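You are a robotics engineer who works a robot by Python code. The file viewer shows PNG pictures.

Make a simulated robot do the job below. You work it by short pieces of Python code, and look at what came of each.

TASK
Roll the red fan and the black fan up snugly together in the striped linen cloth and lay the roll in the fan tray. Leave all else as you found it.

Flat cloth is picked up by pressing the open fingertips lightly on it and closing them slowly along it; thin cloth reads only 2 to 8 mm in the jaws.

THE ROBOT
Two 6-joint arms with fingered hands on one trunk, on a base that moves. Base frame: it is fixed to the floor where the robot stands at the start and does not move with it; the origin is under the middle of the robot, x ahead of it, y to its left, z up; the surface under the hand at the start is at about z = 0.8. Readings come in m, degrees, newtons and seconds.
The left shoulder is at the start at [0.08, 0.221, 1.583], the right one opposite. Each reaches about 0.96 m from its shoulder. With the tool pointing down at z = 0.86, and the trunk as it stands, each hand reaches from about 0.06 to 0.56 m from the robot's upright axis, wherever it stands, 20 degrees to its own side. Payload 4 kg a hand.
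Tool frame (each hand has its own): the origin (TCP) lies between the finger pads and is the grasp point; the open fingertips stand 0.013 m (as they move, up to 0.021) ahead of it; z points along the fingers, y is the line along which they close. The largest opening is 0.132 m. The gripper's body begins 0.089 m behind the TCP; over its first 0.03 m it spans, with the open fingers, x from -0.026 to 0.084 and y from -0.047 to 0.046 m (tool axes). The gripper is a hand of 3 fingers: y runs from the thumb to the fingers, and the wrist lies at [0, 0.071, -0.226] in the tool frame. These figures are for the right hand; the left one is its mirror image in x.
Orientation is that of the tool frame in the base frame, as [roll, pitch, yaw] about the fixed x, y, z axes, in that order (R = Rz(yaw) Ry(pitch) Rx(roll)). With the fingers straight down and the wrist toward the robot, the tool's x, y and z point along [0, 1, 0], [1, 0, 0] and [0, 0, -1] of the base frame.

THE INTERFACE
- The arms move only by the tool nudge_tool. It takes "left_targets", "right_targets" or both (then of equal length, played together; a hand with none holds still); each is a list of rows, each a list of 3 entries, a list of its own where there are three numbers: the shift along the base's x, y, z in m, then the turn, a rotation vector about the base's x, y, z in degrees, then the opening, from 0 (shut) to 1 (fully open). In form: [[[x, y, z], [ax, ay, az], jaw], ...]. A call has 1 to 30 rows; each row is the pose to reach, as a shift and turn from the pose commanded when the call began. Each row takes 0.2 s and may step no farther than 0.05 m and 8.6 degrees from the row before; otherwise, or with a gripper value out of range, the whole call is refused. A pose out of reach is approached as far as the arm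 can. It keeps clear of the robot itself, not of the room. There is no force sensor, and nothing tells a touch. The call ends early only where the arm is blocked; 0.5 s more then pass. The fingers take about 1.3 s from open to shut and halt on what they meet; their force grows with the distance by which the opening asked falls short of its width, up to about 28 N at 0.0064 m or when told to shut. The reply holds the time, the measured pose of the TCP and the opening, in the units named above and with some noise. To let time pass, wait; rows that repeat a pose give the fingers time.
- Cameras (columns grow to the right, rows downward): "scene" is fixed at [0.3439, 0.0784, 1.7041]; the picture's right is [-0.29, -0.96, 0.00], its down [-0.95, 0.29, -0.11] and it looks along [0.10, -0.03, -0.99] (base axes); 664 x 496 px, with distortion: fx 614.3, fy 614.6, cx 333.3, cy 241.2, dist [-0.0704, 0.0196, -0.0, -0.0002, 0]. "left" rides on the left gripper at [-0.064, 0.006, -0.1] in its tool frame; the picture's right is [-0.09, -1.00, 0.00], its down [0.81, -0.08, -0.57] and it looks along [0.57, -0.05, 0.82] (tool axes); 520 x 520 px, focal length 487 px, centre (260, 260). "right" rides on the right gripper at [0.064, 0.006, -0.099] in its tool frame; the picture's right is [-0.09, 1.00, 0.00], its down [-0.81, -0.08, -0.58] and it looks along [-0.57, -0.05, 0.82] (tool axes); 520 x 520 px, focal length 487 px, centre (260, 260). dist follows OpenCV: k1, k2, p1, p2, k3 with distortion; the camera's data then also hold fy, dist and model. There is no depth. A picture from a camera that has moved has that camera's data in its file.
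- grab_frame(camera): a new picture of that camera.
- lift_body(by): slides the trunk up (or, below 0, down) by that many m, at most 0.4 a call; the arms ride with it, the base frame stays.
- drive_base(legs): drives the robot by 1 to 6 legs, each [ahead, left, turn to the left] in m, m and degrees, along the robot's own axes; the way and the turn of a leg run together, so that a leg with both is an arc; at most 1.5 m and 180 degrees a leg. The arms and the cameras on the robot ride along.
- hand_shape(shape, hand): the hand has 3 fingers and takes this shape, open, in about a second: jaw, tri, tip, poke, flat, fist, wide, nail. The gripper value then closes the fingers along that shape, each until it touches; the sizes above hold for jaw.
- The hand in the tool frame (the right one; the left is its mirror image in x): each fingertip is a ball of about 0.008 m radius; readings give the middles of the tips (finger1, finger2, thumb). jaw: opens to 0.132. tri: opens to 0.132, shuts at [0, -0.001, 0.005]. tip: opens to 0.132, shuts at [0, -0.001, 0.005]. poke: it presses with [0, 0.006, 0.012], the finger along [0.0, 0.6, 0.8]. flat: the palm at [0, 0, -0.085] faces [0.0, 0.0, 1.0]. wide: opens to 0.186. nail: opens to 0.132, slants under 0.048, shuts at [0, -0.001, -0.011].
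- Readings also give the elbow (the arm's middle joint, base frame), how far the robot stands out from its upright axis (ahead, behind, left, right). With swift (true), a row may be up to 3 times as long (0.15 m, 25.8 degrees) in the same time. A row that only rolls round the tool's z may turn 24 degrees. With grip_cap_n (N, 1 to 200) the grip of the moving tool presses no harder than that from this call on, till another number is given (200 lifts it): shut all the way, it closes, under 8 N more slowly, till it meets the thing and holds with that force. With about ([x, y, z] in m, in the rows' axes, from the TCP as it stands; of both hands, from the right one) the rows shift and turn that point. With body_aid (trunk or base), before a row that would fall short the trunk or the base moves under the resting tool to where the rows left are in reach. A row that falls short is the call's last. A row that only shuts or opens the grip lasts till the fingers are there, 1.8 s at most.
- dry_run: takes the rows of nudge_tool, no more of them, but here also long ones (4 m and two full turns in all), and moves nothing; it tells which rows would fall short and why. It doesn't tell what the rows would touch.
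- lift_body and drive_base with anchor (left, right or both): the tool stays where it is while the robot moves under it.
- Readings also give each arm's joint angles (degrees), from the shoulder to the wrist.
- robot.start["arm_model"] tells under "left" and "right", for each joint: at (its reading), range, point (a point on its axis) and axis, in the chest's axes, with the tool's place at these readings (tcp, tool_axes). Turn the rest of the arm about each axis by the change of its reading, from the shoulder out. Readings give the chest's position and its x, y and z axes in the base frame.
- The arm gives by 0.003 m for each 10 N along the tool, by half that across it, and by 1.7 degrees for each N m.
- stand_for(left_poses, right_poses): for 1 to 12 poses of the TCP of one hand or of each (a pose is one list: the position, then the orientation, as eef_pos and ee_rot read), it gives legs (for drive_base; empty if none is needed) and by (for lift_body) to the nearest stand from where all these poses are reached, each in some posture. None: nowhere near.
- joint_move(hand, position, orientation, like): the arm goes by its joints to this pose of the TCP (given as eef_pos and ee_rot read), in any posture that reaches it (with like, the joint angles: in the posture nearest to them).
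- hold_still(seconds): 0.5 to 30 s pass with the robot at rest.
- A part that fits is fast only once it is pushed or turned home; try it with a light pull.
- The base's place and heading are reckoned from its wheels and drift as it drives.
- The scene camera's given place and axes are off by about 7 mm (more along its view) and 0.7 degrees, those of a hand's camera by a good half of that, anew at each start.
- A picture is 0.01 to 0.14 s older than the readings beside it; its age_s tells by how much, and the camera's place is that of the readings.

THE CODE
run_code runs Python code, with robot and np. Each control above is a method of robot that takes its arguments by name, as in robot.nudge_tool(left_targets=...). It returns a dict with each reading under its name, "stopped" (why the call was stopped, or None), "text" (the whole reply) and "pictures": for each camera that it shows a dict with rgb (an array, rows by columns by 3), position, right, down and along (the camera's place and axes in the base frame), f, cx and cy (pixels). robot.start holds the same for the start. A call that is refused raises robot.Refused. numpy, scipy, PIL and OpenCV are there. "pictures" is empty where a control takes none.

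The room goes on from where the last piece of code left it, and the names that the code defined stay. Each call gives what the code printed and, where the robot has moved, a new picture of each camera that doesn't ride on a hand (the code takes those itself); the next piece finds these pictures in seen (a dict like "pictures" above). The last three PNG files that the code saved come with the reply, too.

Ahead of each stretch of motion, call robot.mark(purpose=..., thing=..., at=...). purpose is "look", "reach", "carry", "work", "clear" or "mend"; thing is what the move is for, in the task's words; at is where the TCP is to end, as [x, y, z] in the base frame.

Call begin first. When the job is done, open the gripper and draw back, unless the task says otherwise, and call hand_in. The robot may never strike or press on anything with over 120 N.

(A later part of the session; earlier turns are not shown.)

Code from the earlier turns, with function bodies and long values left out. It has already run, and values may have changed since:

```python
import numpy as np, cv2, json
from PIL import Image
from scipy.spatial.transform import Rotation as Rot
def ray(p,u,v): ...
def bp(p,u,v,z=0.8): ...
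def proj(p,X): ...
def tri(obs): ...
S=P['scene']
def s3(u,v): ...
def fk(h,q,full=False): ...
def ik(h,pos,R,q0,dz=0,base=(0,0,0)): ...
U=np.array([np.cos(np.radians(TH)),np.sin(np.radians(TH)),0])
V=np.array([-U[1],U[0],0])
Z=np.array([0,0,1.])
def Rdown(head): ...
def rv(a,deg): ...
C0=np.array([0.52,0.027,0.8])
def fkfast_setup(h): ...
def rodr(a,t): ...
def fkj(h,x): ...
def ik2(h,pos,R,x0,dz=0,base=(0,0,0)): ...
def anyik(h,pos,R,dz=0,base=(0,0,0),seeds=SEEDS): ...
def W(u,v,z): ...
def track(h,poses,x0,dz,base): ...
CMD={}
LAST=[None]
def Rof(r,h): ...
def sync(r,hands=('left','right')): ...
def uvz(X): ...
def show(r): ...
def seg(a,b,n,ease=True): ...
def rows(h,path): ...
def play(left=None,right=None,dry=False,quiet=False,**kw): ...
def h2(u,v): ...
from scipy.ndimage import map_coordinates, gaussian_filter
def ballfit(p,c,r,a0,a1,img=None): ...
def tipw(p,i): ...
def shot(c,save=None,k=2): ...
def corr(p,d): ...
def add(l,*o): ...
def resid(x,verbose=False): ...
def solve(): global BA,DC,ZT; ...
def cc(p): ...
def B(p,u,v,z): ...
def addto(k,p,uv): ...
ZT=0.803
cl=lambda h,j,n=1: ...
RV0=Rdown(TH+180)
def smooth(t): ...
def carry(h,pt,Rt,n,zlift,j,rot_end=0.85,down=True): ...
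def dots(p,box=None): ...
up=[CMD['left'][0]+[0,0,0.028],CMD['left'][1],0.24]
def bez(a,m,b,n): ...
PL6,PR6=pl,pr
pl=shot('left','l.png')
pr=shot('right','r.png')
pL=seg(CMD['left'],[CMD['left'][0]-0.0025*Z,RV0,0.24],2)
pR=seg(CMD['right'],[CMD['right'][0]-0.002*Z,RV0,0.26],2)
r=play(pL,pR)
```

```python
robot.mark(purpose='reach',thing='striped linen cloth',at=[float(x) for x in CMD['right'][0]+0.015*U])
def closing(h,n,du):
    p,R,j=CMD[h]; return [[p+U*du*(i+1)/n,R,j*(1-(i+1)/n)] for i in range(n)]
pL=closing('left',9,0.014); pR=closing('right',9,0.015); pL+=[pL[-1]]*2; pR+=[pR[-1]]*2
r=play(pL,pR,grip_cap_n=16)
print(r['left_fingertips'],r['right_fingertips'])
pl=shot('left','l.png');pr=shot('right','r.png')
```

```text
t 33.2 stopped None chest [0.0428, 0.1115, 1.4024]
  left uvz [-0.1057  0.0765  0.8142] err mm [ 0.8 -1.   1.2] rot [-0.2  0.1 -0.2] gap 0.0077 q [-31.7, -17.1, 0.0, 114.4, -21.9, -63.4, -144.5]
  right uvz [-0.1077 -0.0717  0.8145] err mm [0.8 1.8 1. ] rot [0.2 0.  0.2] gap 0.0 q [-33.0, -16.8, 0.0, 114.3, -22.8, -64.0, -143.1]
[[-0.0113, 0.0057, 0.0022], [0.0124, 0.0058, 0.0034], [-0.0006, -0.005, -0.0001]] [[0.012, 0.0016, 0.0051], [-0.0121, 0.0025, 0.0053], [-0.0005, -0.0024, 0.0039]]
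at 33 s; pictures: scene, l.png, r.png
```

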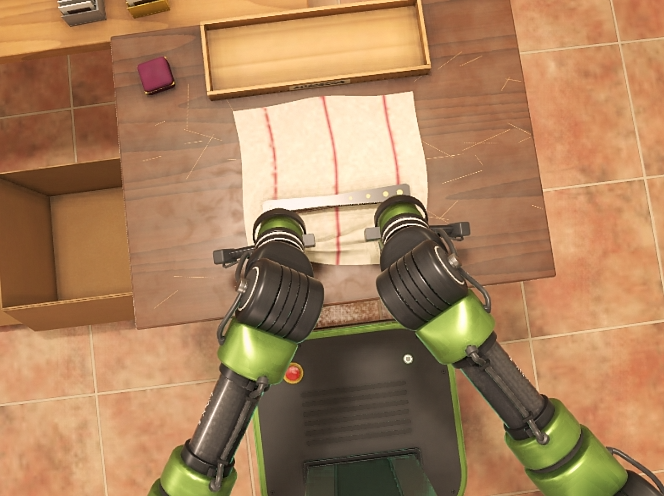

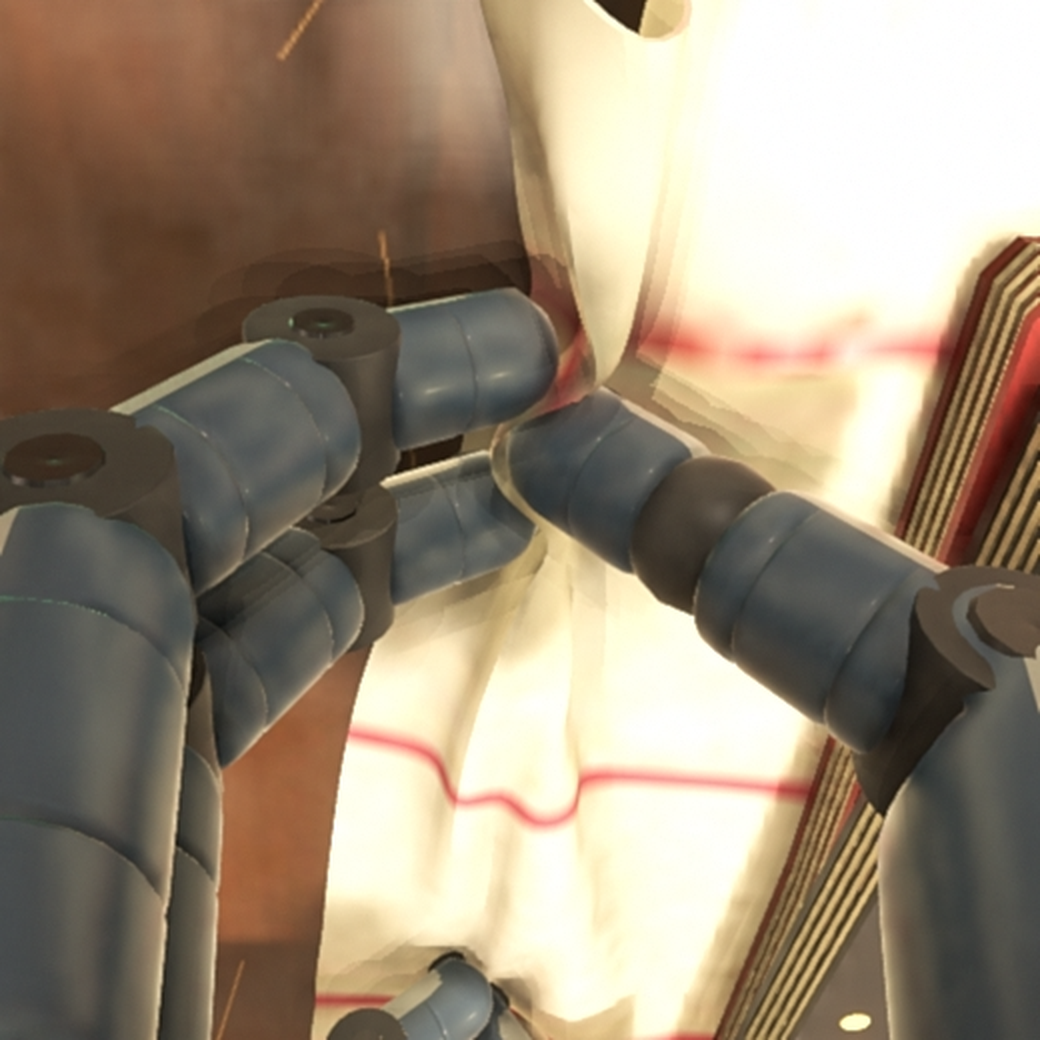

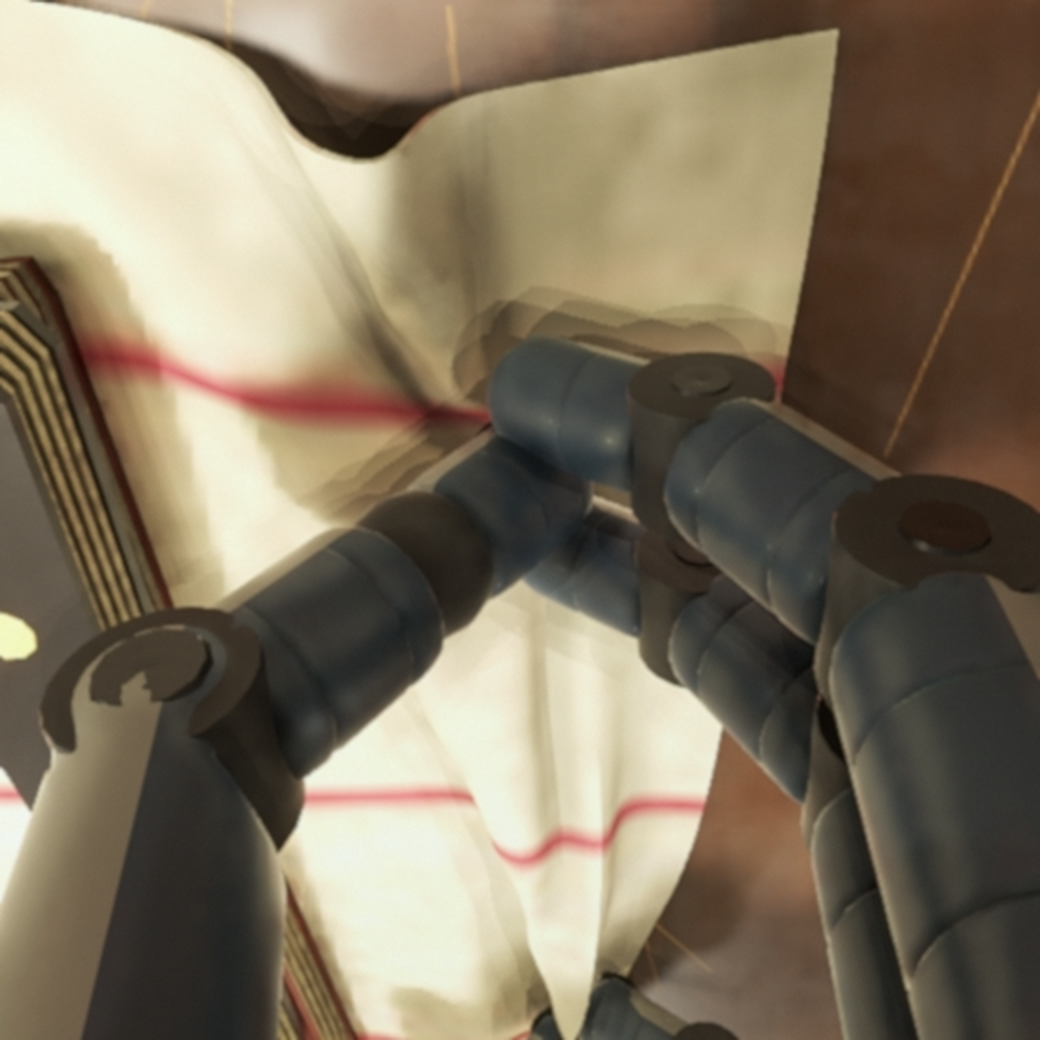

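```python
PL7,PR7=pl,pr
print('edge R',[uvz(B(PR7,*d,ZT)) for d in [(838,30),(785,390),(718,745),(705,805)]])
print('ridge R',[uvz(B(PR7,*d,ZT+.008)) for d in [(360,158),(255,400),(520,862),(605,845)]])
print('edge L',[uvz(B(PL7,*d,ZT)) for d in [(483,0),(530,280),(368,650),(352,732)]])
sc=shot('scene'); Image.fromarray(sc['rgb']).crop((200,70,480,300)).resize((1120,920),Image.LANCZOS).save('s.png')
# thumb shape, seen from the other hand and own camera
R=Rof(PR7['r'],'right');t=np.array(PR7['r']['right_eef_pos'])
def intool(p,uv,x):
    h=p['cam'];R=Rof(p['r'],h);t=np.array(p['r'][h+'_eef_pos']);o,d=ray(cc(p),*h2(*uv));o=R.T@(o-t);d=R.T@d;return o+d*(x-o[0])/d[0]
print('thumb joints',intool(PR7,(420,560),0),intool(PR7,(150,665),0.011),'finger joints',intool(PR7,(700,380),0.021),intool(PR7,(945,525),0.022))
```

```text
edge R [array([-0.1444, -0.1203,  0.803 ]), array([-0.1418, -0.0761,  0.803 ]), array([-0.1351, -0.0058,  0.803 ]), array([-0.1332,  0.0106,  0.803 ])]
ridge R [array([-0.0911, -0.1133,  0.811 ]), array([-0.0724, -0.0848,  0.811 ]), array([-0.0981,  0.0137,  0.811 ]), array([-0.1139,  0.0101,  0.811 ])]
edge L [array([-0.1155,  0.1251,  0.803 ]), array([-0.1077,  0.0952,  0.803 ]), array([-0.1274,  0.0311,  0.803 ]), array([-0.1302,  0.0115,  0.803 ])]
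thumb joints [ 0.     -0.0144 -0.0153] [ 0.011  -0.035  -0.0429] finger joints [ 0.021   0.0182 -0.0156] [ 0.022   0.0328 -0.045 ]
at 33 s; pictures: s.png
```

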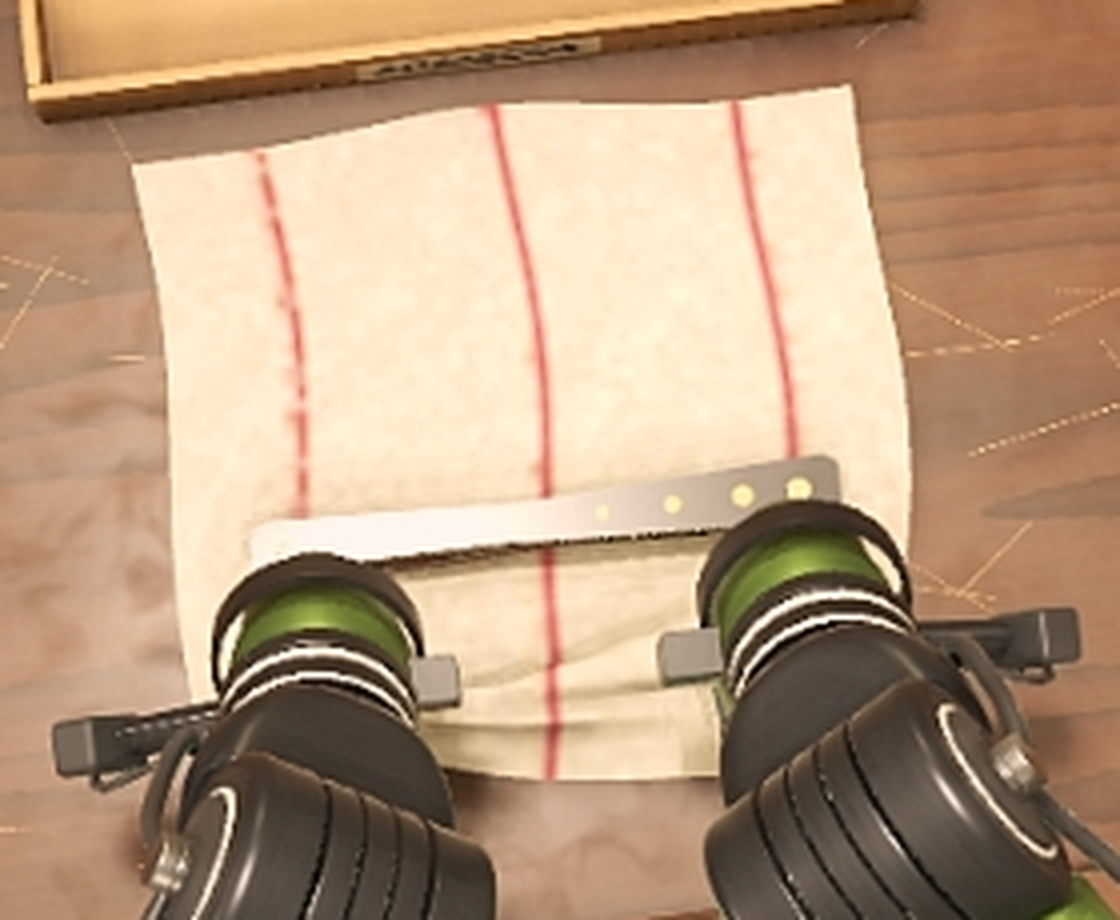

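```python
robot.mark(purpose='mend',thing='striped linen cloth',at=[float(x) for x in W(-0.106,-0.0735,0.812)])
R1=rv(V,1.2)@RV0
a=[W(-0.109,-0.0735,0.821),RV0,0.0]; b=[W(-0.112,-0.0735,0.822),R1,0.26]; c=[W(-0.112,-0.0735,0.812),R1,0.26]
pR=seg(CMD['right'],a,2,False)+seg(a,b,3,False)+[b]+seg(b,c,4)+[c]
r=play(None,pR)
print(r['right_fingertips'])
pR=closing('right',9,0.006); pR+=[pR[-1]]*2
r=play(None,pR)
print(r['left_fingertips'],r['right_fingertips'])
pl=shot('left','l.png');pr=shot('right','r.png')
```

```text
t 35.8 stopped None chest [0.0402, 0.1118, 1.4038]
  left uvz [-0.1071  0.0776  0.8136] err mm [-0.6  0.1  0.6] rot [-0.3  0.1 -0.2] gap 0.0077 q [-31.8, -17.2, 0.0, 114.4, -22.0, -63.3, -144.4]
  right uvz [-0.1114 -0.0725  0.8146] err mm [0.6 1.  2.6] rot [-0.1 -0.4  0.1] gap 0.0349 q [-33.2, -16.6, 0.0, 114.2, -22.6, -65.1, -143.3]
[[0.012, 0.0247, 0.0044], [-0.0116, 0.025, 0.0055], [-0.0005, -0.0248, 0.0043]]
t 40.2 stopped None chest [0.0404, 0.1116, 1.4037]
  left uvz [-0.107   0.0774  0.8136] err mm [-0.5 -0.1  0.6] rot [-0.2  0.1 -0.2] gap 0.0077 q [-31.8, -17.2, 0.0, 114.4, -21.9, -63.3, -144.4]
  right uvz [-0.1053 -0.0727  0.8135] err mm [0.7 0.8 1.5] rot [-0.  -0.   0.2] gap 0.0066 q [-32.4, -15.8, 0.0, 113.3, -21.7, -65.0, -144.2]
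[[-0.0121, 0.0056, 0.0032], [0.0124, 0.0058, 0.0034], [-0.0006, -0.005, -0.0001]] [[0.0119, 0.0063, 0.0032], [-0.0117, 0.0067, 0.0038], [0.0004, -0.0049, -0.0008]]
at 41 s; pictures: scene, l.png, r.png
```

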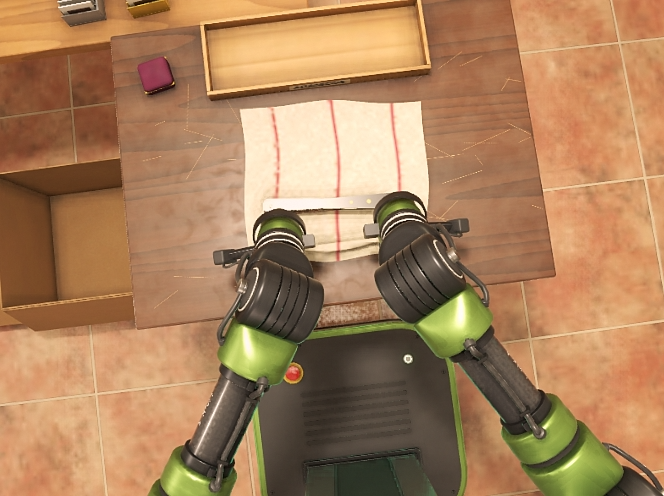

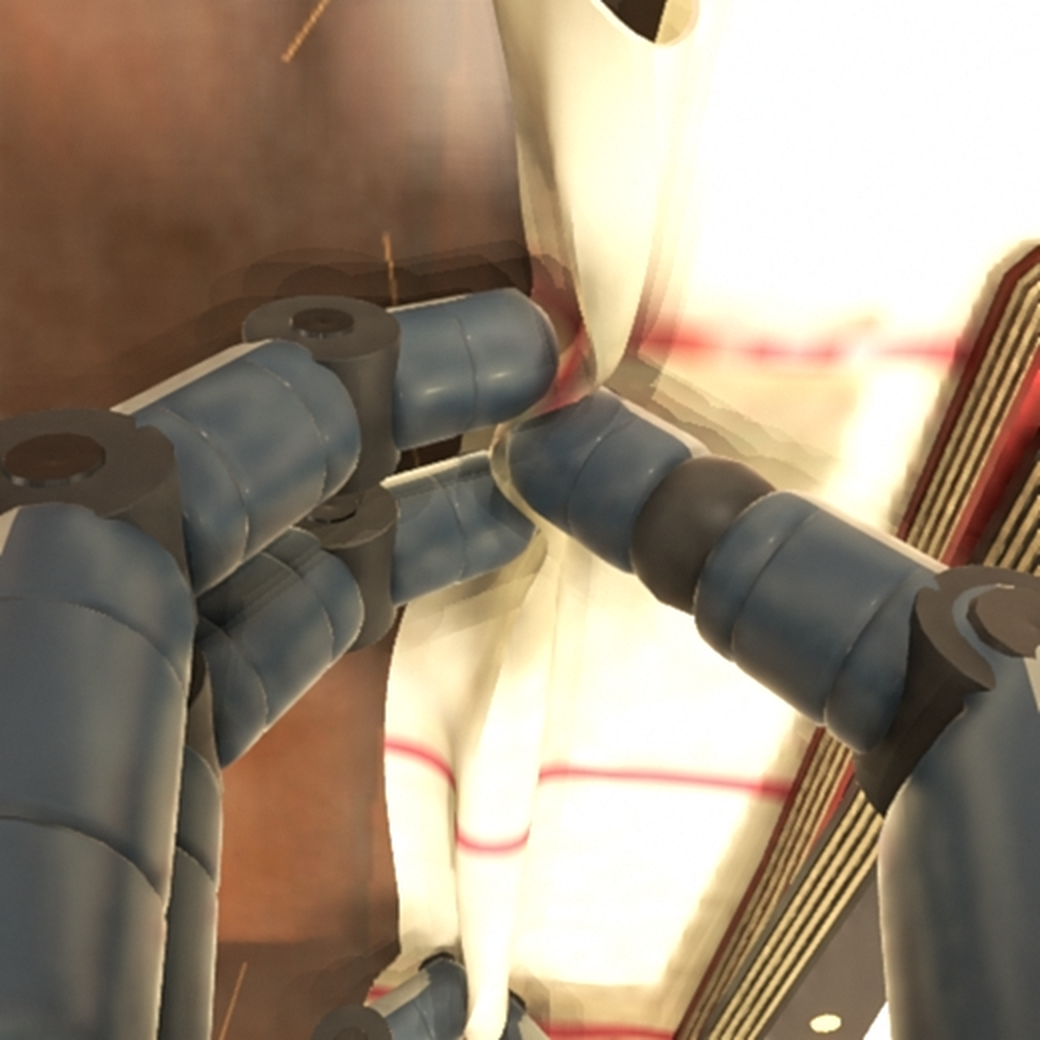

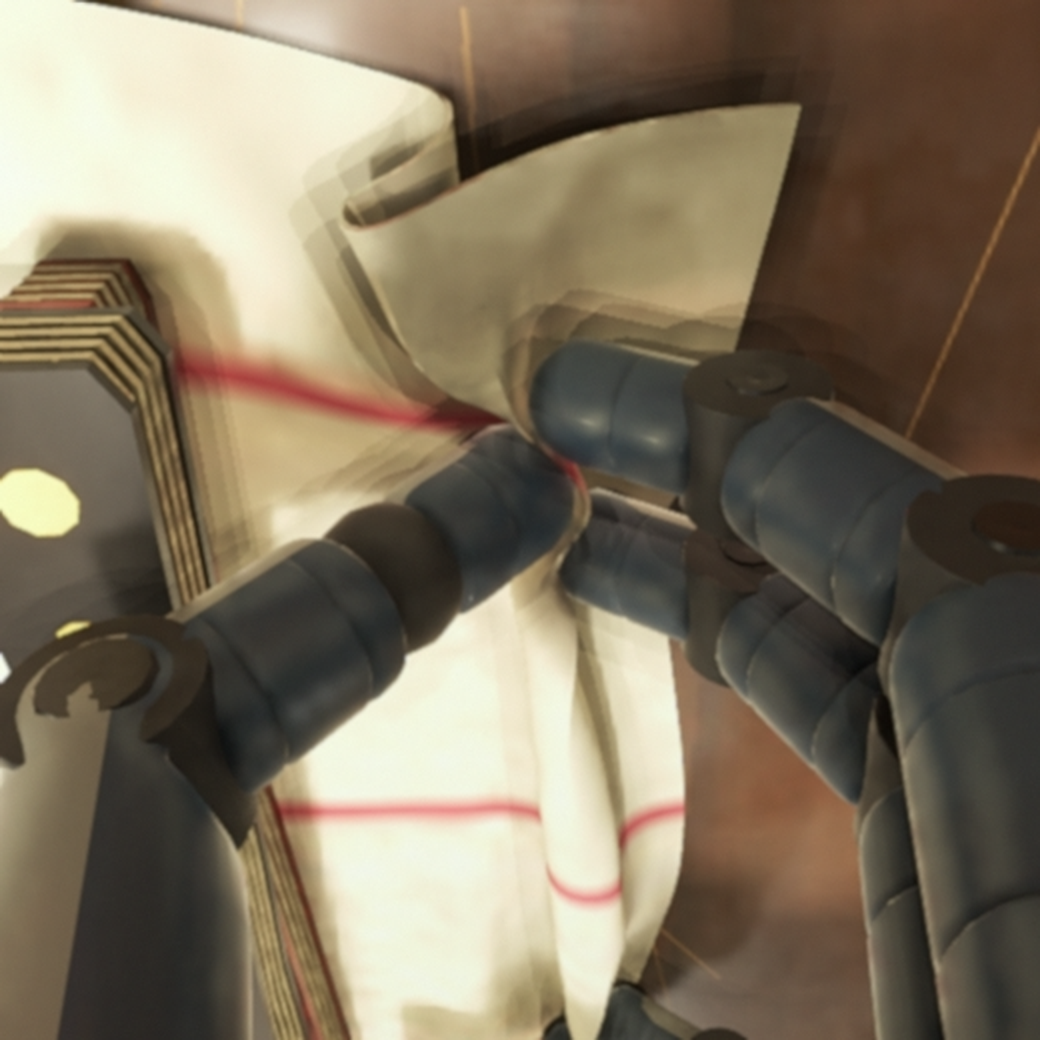

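```python
PL8,PR8=pl,pr
ZT=0.801
sc=shot('scene'); Image.fromarray(sc['rgb']).crop((200,70,480,300)).resize((1120,920),Image.LANCZOS).save('s.png')
zt=0.8335
print('black d1',uvz(B(PR8,40,502,zt)),'corner',uvz(B(PR8,134,403,zt)),'d2 from L',uvz(B(PL8,826,1023,zt)))
print('red bottom near edge R',[uvz(B(PR8,*d,0.803)) for d in [(152,300),(278,800),(345,1030)]])
print('red bottom near edge L',[uvz(B(PL8,*d,0.803)) for d in [(988,300),(900,520),(790,790),(675,1035)]])
def sb(u,v,z,x0=200,y0=70,k=4): return uvz(bp(cc(S),x0+(u+.5)/k-.5,y0+(v+.5)/k-.5,z))
```

```text
black d1 [-0.0542 -0.0879  0.8335] corner [-0.0676 -0.0984  0.8335] d2 from L [-0.048  -0.0178  0.8335]
red bottom near edge R [array([-0.0602, -0.0975,  0.803 ]), array([-0.0545, -0.0022,  0.803 ]), array([-0.0517,  0.0778,  0.803 ])]
red bottom near edge L [array([-0.0527,  0.0984,  0.803 ]), array([-0.0527,  0.0647,  0.803 ]), array([-0.0531,  0.0042,  0.803 ]), array([-0.0572, -0.0855,  0.803 ])]
at 41 s; pictures: s.png
```

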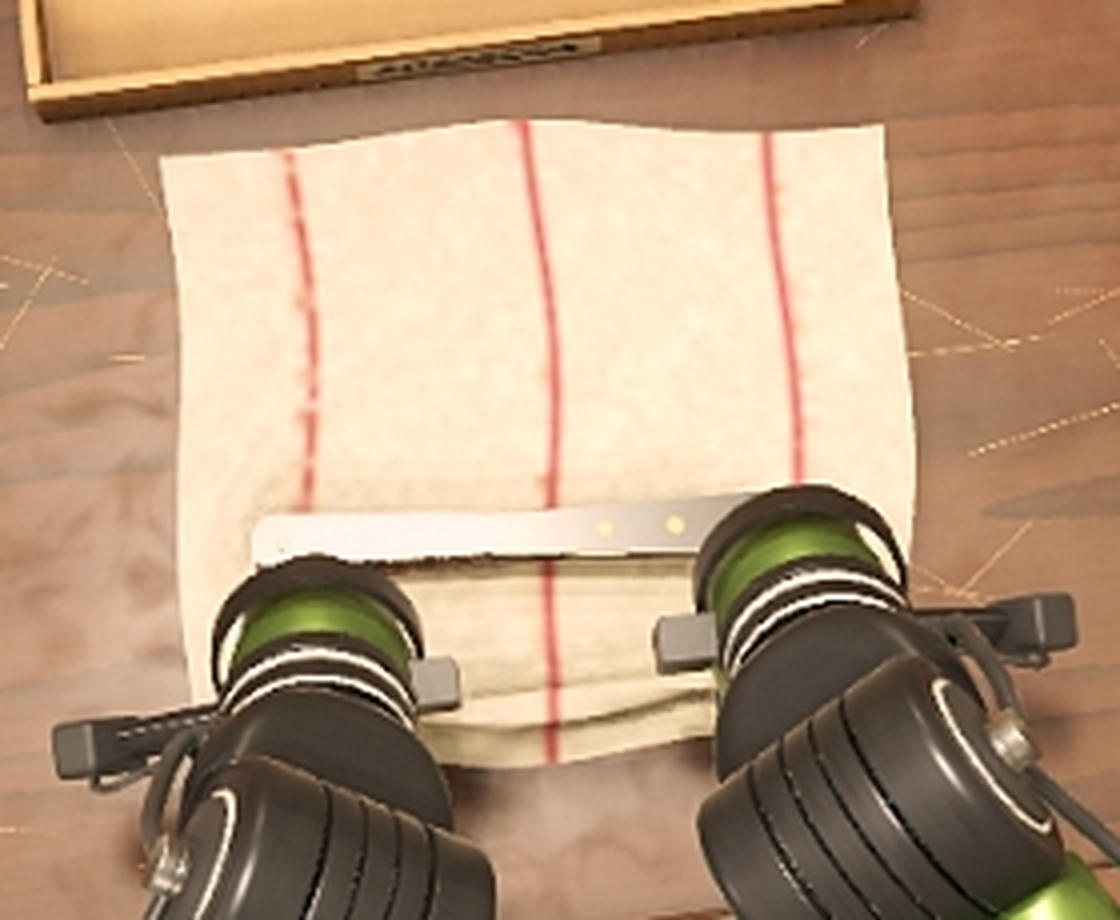

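```python
from scipy.interpolate import PchipInterpolator
def spline(h,keys,v=None,R0=None):
    # keys: (row, u, z, tilt, jaw); the first is the present pose
    K=np.array(keys,float); f=PchipInterpolator(K[:,0],K[:,1:]); n=int(K[-1,0]); v0=uvz(CMD[h][0])[1]; v=v0 if v is None else v
    R0=RV0 if R0 is None else R0
    return [[W(x[0],v0+(v-v0)*(i+1)/n,x[1]),rv(V,x[2])@R0,x[3]] for i,x in enumerate(f(np.arange(1,n+1)))]
def now(h):
    p=uvz(CMD[h][0]); t=np.degrees(Rot.from_matrix(CMD[h][1]@RV0.T).as_rotvec())@V; return (0,p[0],p[2],t,CMD[h][2])
pR=spline('right',[now('right'),(3,-0.097,0.834,3,0),(6,-0.076,0.849,12,0),(8,-0.054,0.851,19,0),(11,-0.026,0.849,28,0),(14,-0.007,0.840,33,0),(17,0.006,0.828,35,0)],v=-0.071)
pL=spline('left',[now('left'),(3,-0.097,0.836,3,0),(6,-0.066,0.853,12,0),(8,-0.035,0.853,19,0),(11,-0.007,0.849,28,0),(14,0.011,0.839,33,0),(17,0.022,0.827,35,0)],v=0.077)
robot.mark(purpose='work',thing='striped linen cloth',at=[float(x) for x in pR[-1][0]])
r=play(pL,pR)
pl=shot('left','l.png');pr=shot('right','r.png')
def sview(name='s.png'):
    sc=shot('scene'); Image.fromarray(sc['rgb']).crop((200,70,480,300)).resize((1120,920),Image.LANCZOS).save(name); return sc
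sc=sview()
```

```text
t 44.5 stopped None chest [0.0433, 0.111, 1.4027]
  left uvz [0.0204 0.0757 0.8258] err mm [-1.6 -1.3 -1.2] rot [ 0.1 -0.1 -0.1] gap 0.0031 q [-16.2, 21.8, 0.0, 71.9, -1.5, -88.6, -164.0]
  right uvz [ 0.005  -0.0723  0.8263] err mm [-1.  -1.3 -1.7] rot [ 0.2 -0.2  0.3] gap 0.0048 q [-17.3, 19.4, 0.0, 75.6, -1.4, -89.7, -162.8]
at 45 s; pictures: scene, l.png, r.png, s.png
```

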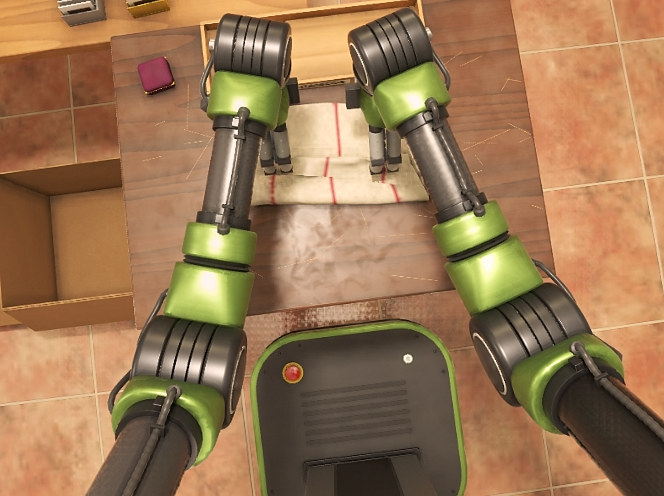

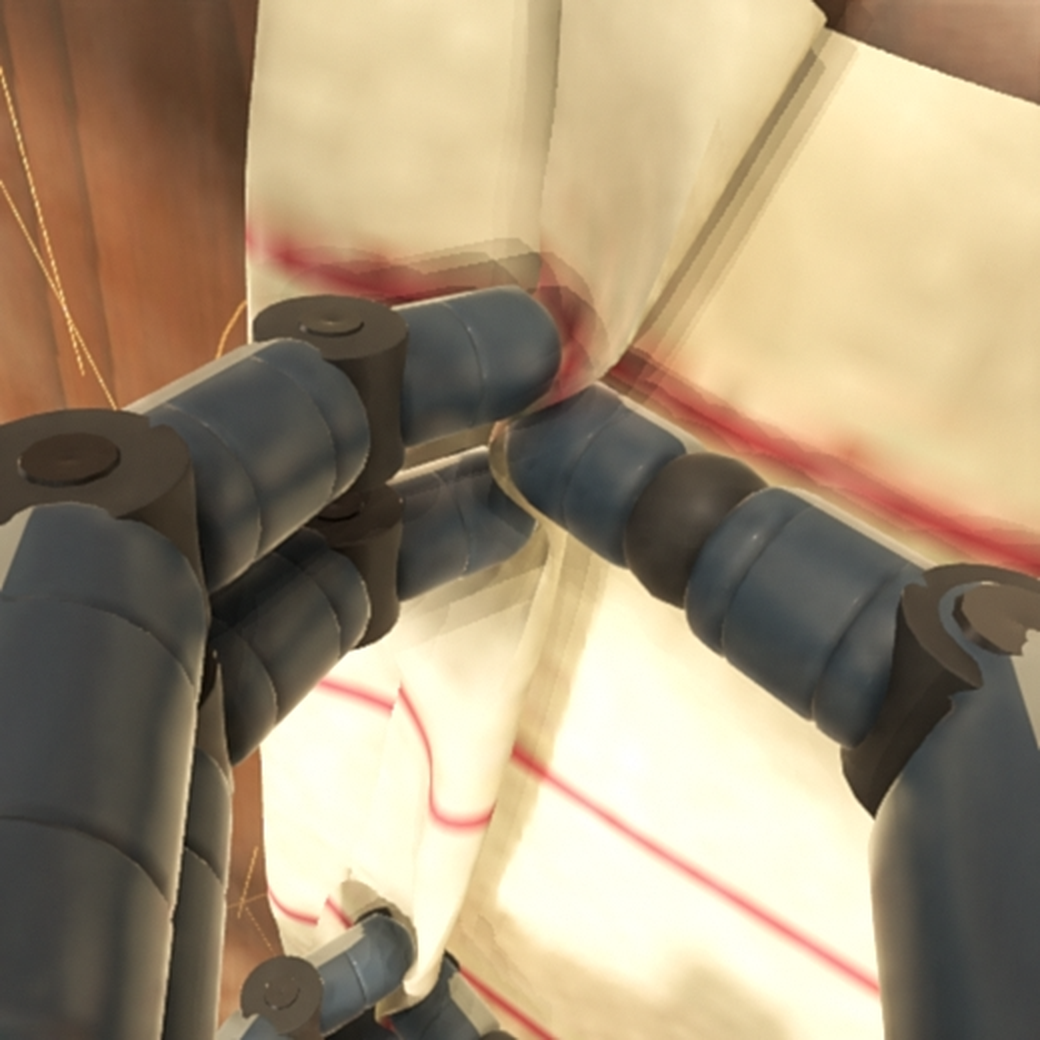

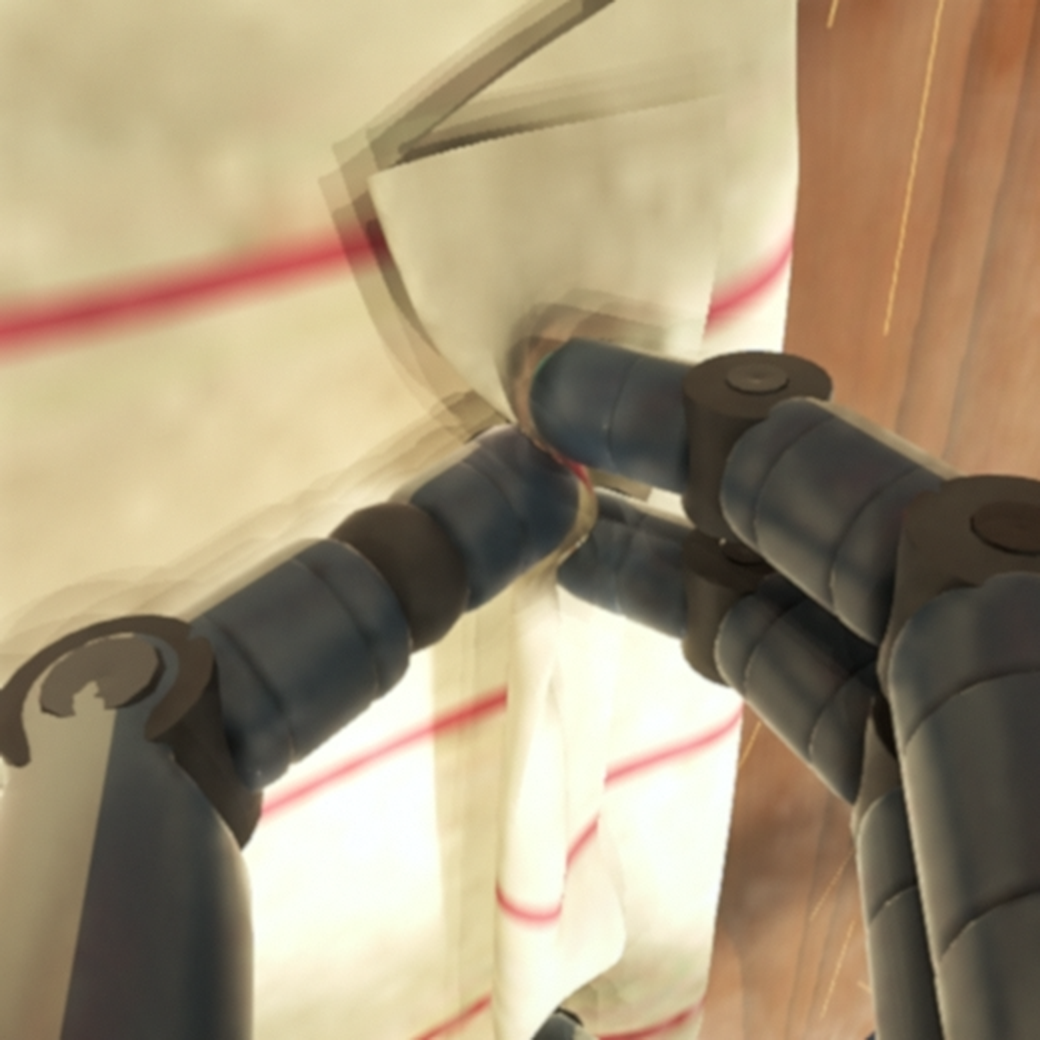

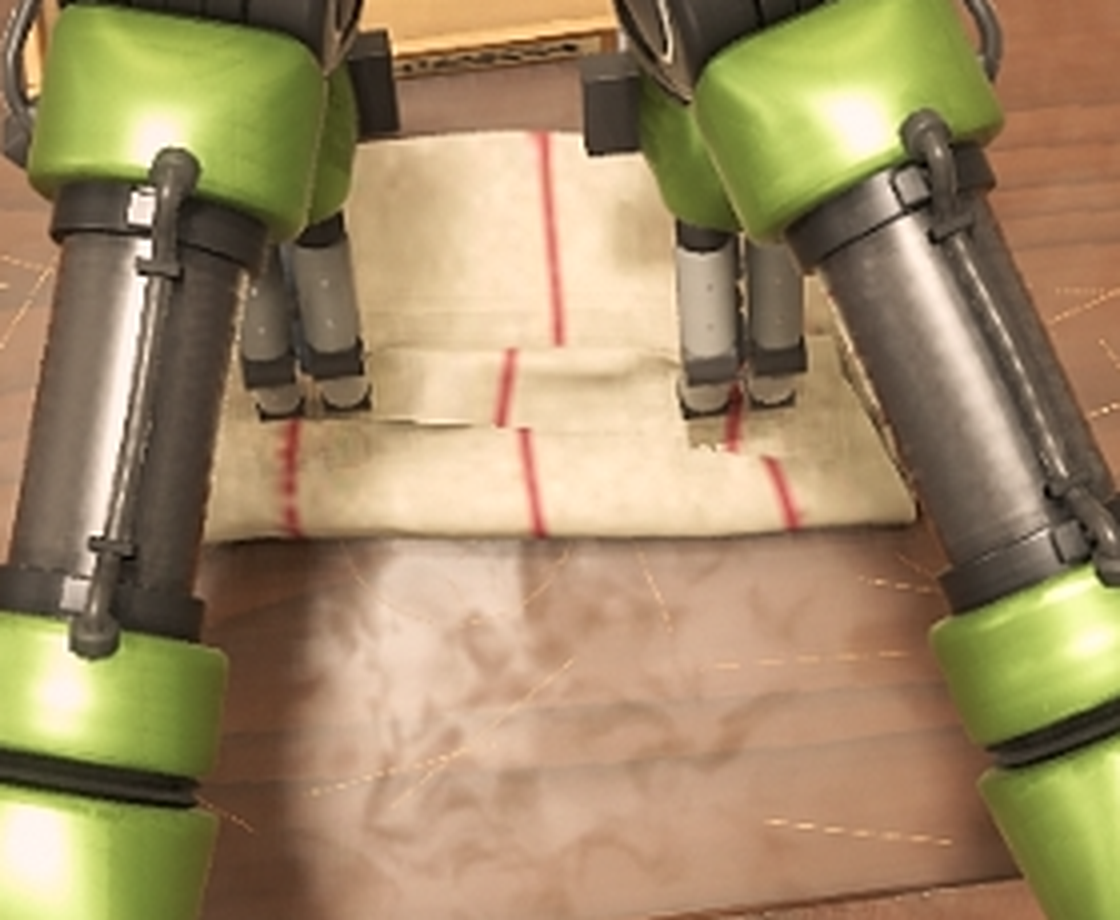

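```python
import matplotlib; matplotlib.use('Agg'); import matplotlib.pyplot as plt
def redness(p):
    a=p['rgb'].astype(float); return np.clip((a[:,:,0]-a[:,:,1])/(a[:,:,0]+20)-0.5*np.abs(a[:,:,1]-a[:,:,2])/(a[:,:,0]+20),0,1)
def projN(p,X):
    X=X-np.array(p['position']); zc=X@p['along']; x=X@p['right']/zc; y=X@p['down']/zc
    if p.get('dist') is not None:
        k1,k2=p['dist'][:2]; r2=x*x+y*y; s=1+k1*r2+k2*r2*r2; x=x*s;y=y*s
    return p['cx']+p['f']*x,p['cy']+p.get('fy',p['f'])*y
def section(pics,vr=(-0.025,0.02),ur=(-0.09,0.07),name='x.png'):
    us=np.arange(ur[0],ur[1],0.0005); zs=np.arange(0.79,0.86,0.0005); vs=np.arange(vr[0],vr[1],0.0005)
    G=np.stack(np.meshgrid(us,vs,zs,indexing='ij'),-1); X=np.array([C0[0],C0[1],0])+G[...,:1]*U+G[...,1:2]*V+G[...,2:]*Z
    sc=[]
    for p in pics:
        x,y=projN(cc(p),X.reshape(-1,3)); sc.append(map_coordinates(redness(p),[y,x],order=1).reshape(G.shape[:3]))
    sc=np.array(sc); fig,ax=plt.subplots(3,1,figsize=(12,14))
    for a,(i,j) in zip(ax,((0,1),(0,2),(1,2))):
        m=np.minimum(sc[i],sc[j]).max(1); a.imshow(m.T,origin='lower',extent=[us[0],us[-1],zs[0],zs[-1]],vmin=0.08,vmax=0.4); a.set_title(pics[i]['cam']+'+'+pics[j]['cam']); a.set_xticks(np.arange(ur[0],ur[1],0.01)); a.grid(alpha=.3)
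    plt.tight_layout(); plt.savefig(name,dpi=80); plt.close()
PL9,PR9,S9=pl,pr,sc
section([pl,pr,sc])
print('near boundary',[sb(*d,0.808) for d in [(205,540),(295,535),(540,537),(797,528),(915,520)]])
print('far edge',[sb(*d,0.802) for d in [(543,131)]])
```

```text
Traceback (most recent call last):
  File "code31", line 2, in <module>
    import matplotlib; matplotlib.use('Agg'); import matplotlib.pyplot as plt
    ^^^^^^^^^^^^^^^^^
ModuleNotFoundError: No module named 'matplotlib'
at 45 s; pictures: none, as the robot has not moved
```

```python
def redness(p):
    a=p['rgb'].astype(float); return np.clip((a[:,:,0]-a[:,:,1])/(a[:,:,0]+20)-0.5*np.abs(a[:,:,1]-a[:,:,2])/(a[:,:,0]+20),0,1)
def projN(p,X):
    X=X-np.array(p['position']); zc=X@p['along']; x=X@p['right']/zc; y=X@p['down']/zc
    if p.get('dist') is not None:
        k1,k2=p['dist'][:2]; r2=x*x+y*y; s=1+k1*r2+k2*r2*r2; x=x*s;y=y*s
    return p['cx']+p['f']*x,p['cy']+p.get('fy',p['f'])*y
def section(pics,vr=(-0.025,0.02),ur=(-0.09,0.07),name='x.png',prs=((0,1),(0,2),(1,2))):
    us=np.arange(ur[0],ur[1],0.0005); zs=np.arange(0.795,0.855,0.0005); vs=np.arange(vr[0],vr[1],0.0005)
    G=np.stack(np.meshgrid(us,vs,zs,indexing='ij'),-1); X=np.array([C0[0],C0[1],0])+G[...,:1]*U+G[...,1:2]*V+G[...,2:]*Z
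    sc=[]
    for p in pics:
        x,y=projN(cc(p),X.reshape(-1,3)); sc.append(map_coordinates(redness(p),[y,x],order=1).reshape(G.shape[:3]))
    ims=[];k=3
    for i,j in prs:
        m=np.minimum(sc[i],sc[j]).max(1).T[::-1]; im=cv2.applyColorMap((np.clip((m-0.08)/0.32,0,1)*255).astype(np.uint8),cv2.COLORMAP_VIRIDIS)[:,:,::-1]
        im=cv2.resize(im,None,fx=k,fy=k,interpolation=cv2.INTER_LINEAR).copy()
        for u in np.arange(np.ceil(ur[0]*100)/100,ur[1],0.01):
            xx=int((u-ur[0])/0.0005*k); cv2.line(im,(xx,0),(xx,im.shape[0]),(110,110,110),1); cv2.putText(im,f'{u*1000:.0f}',(xx+2,im.shape[0]-4),0,0.45,(255,255,255),1)
        for z in np.arange(0.80,0.855,0.01):
            yy=im.shape[0]-int((z-0.795)/0.0005*k); cv2.line(im,(0,yy),(im.shape[1],yy),(110,110,110),1); cv2.putText(im,f'{z*1000:.0f}',(2,yy-2),0,0.45,(255,255,255),1)
        cv2.putText(im,pics[i]['cam']+'+'+pics[j]['cam'],(60,18),0,0.6,(255,255,255),1); ims.append(im)
    Image.fromarray(np.vstack(ims)).save(name)
PL9,PR9,S9=pl,pr,sc
section([pl,pr,sc])
print('near boundary',[sb(*d,0.808) for d in [(205,540),(295,535),(540,537),(797,528),(915,520)]])
print('far edge',[sb(*d,0.802) for d in [(543,131)]])
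```

```text
near boundary [array([-0.0317,  0.1228,  0.808 ]), array([-0.0337,  0.0901,  0.808 ]), array([-0.0448,  0.002 ,  0.808 ]), array([-0.0523, -0.0907,  0.808 ]), array([-0.0543, -0.1336,  0.808 ])]
far edge [array([ 0.1082, -0.0167,  0.802 ])]
at 45 s; pictures: x.png
```

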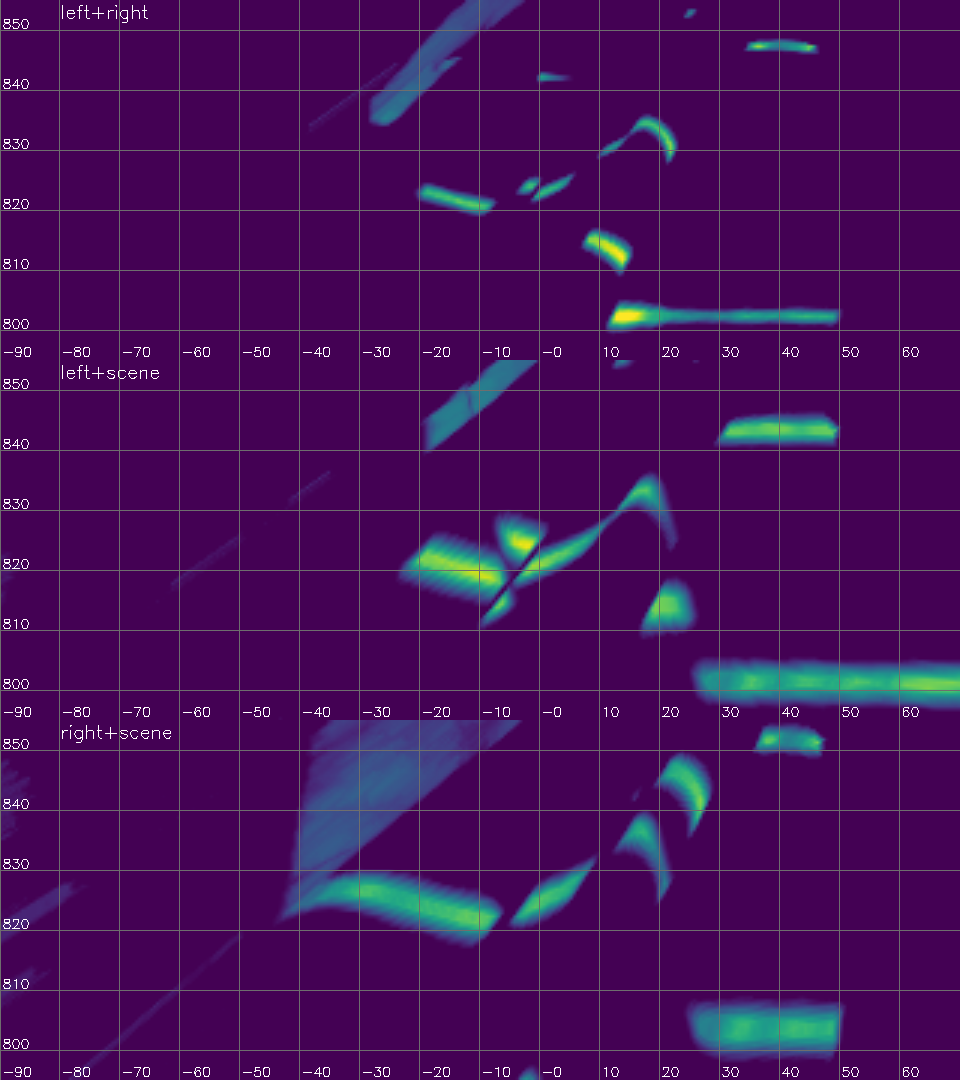

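```python
nl=now('left');nr=now('right')
pL=spline('left',[nl,(3,nl[1]+0.004,nl[2]+0.009,34,0.24),(6,nl[1]+0.004,nl[2]+0.017,25,0.46),(12,-0.018,0.850,-10,0.48)],v=0.064)
pR=spline('right',[nr,(3,nr[1]+0.004,nr[2]+0.009,34,0.24),(6,nr[1]+0.004,nr[2]+0.017,25,0.46),(12,-0.031,0.850,-10,0.48)],v=-0.062)
robot.mark(purpose='reach',thing='fans in the cloth',at=[float(x) for x in pR[-1][0]])
r=play(pL,pR)
pl=shot('left','l.png');pr=shot('right','r.png');sc=sview()
```

```text
t 47.5 stopped None chest [0.042, 0.1111, 1.4047]
  left uvz [-0.0165  0.0626  0.8507] err mm [ 1.5 -1.4  0.7] rot [-0.4  0.1  0.1] gap 0.0627 q [-29.1, -9.1, 0.0, 111.0, -25.7, -58.3, -145.8]
  right uvz [-0.0293 -0.0607  0.848 ] err mm [ 1.7  1.3 -2. ] rot [-0.  -0.1 -0.1] gap 0.062 q [-31.0, -10.4, 0.0, 111.9, -27.6, -59.0, -143.8]
at 48 s; pictures: scene, l.png, r.png, s.png
```

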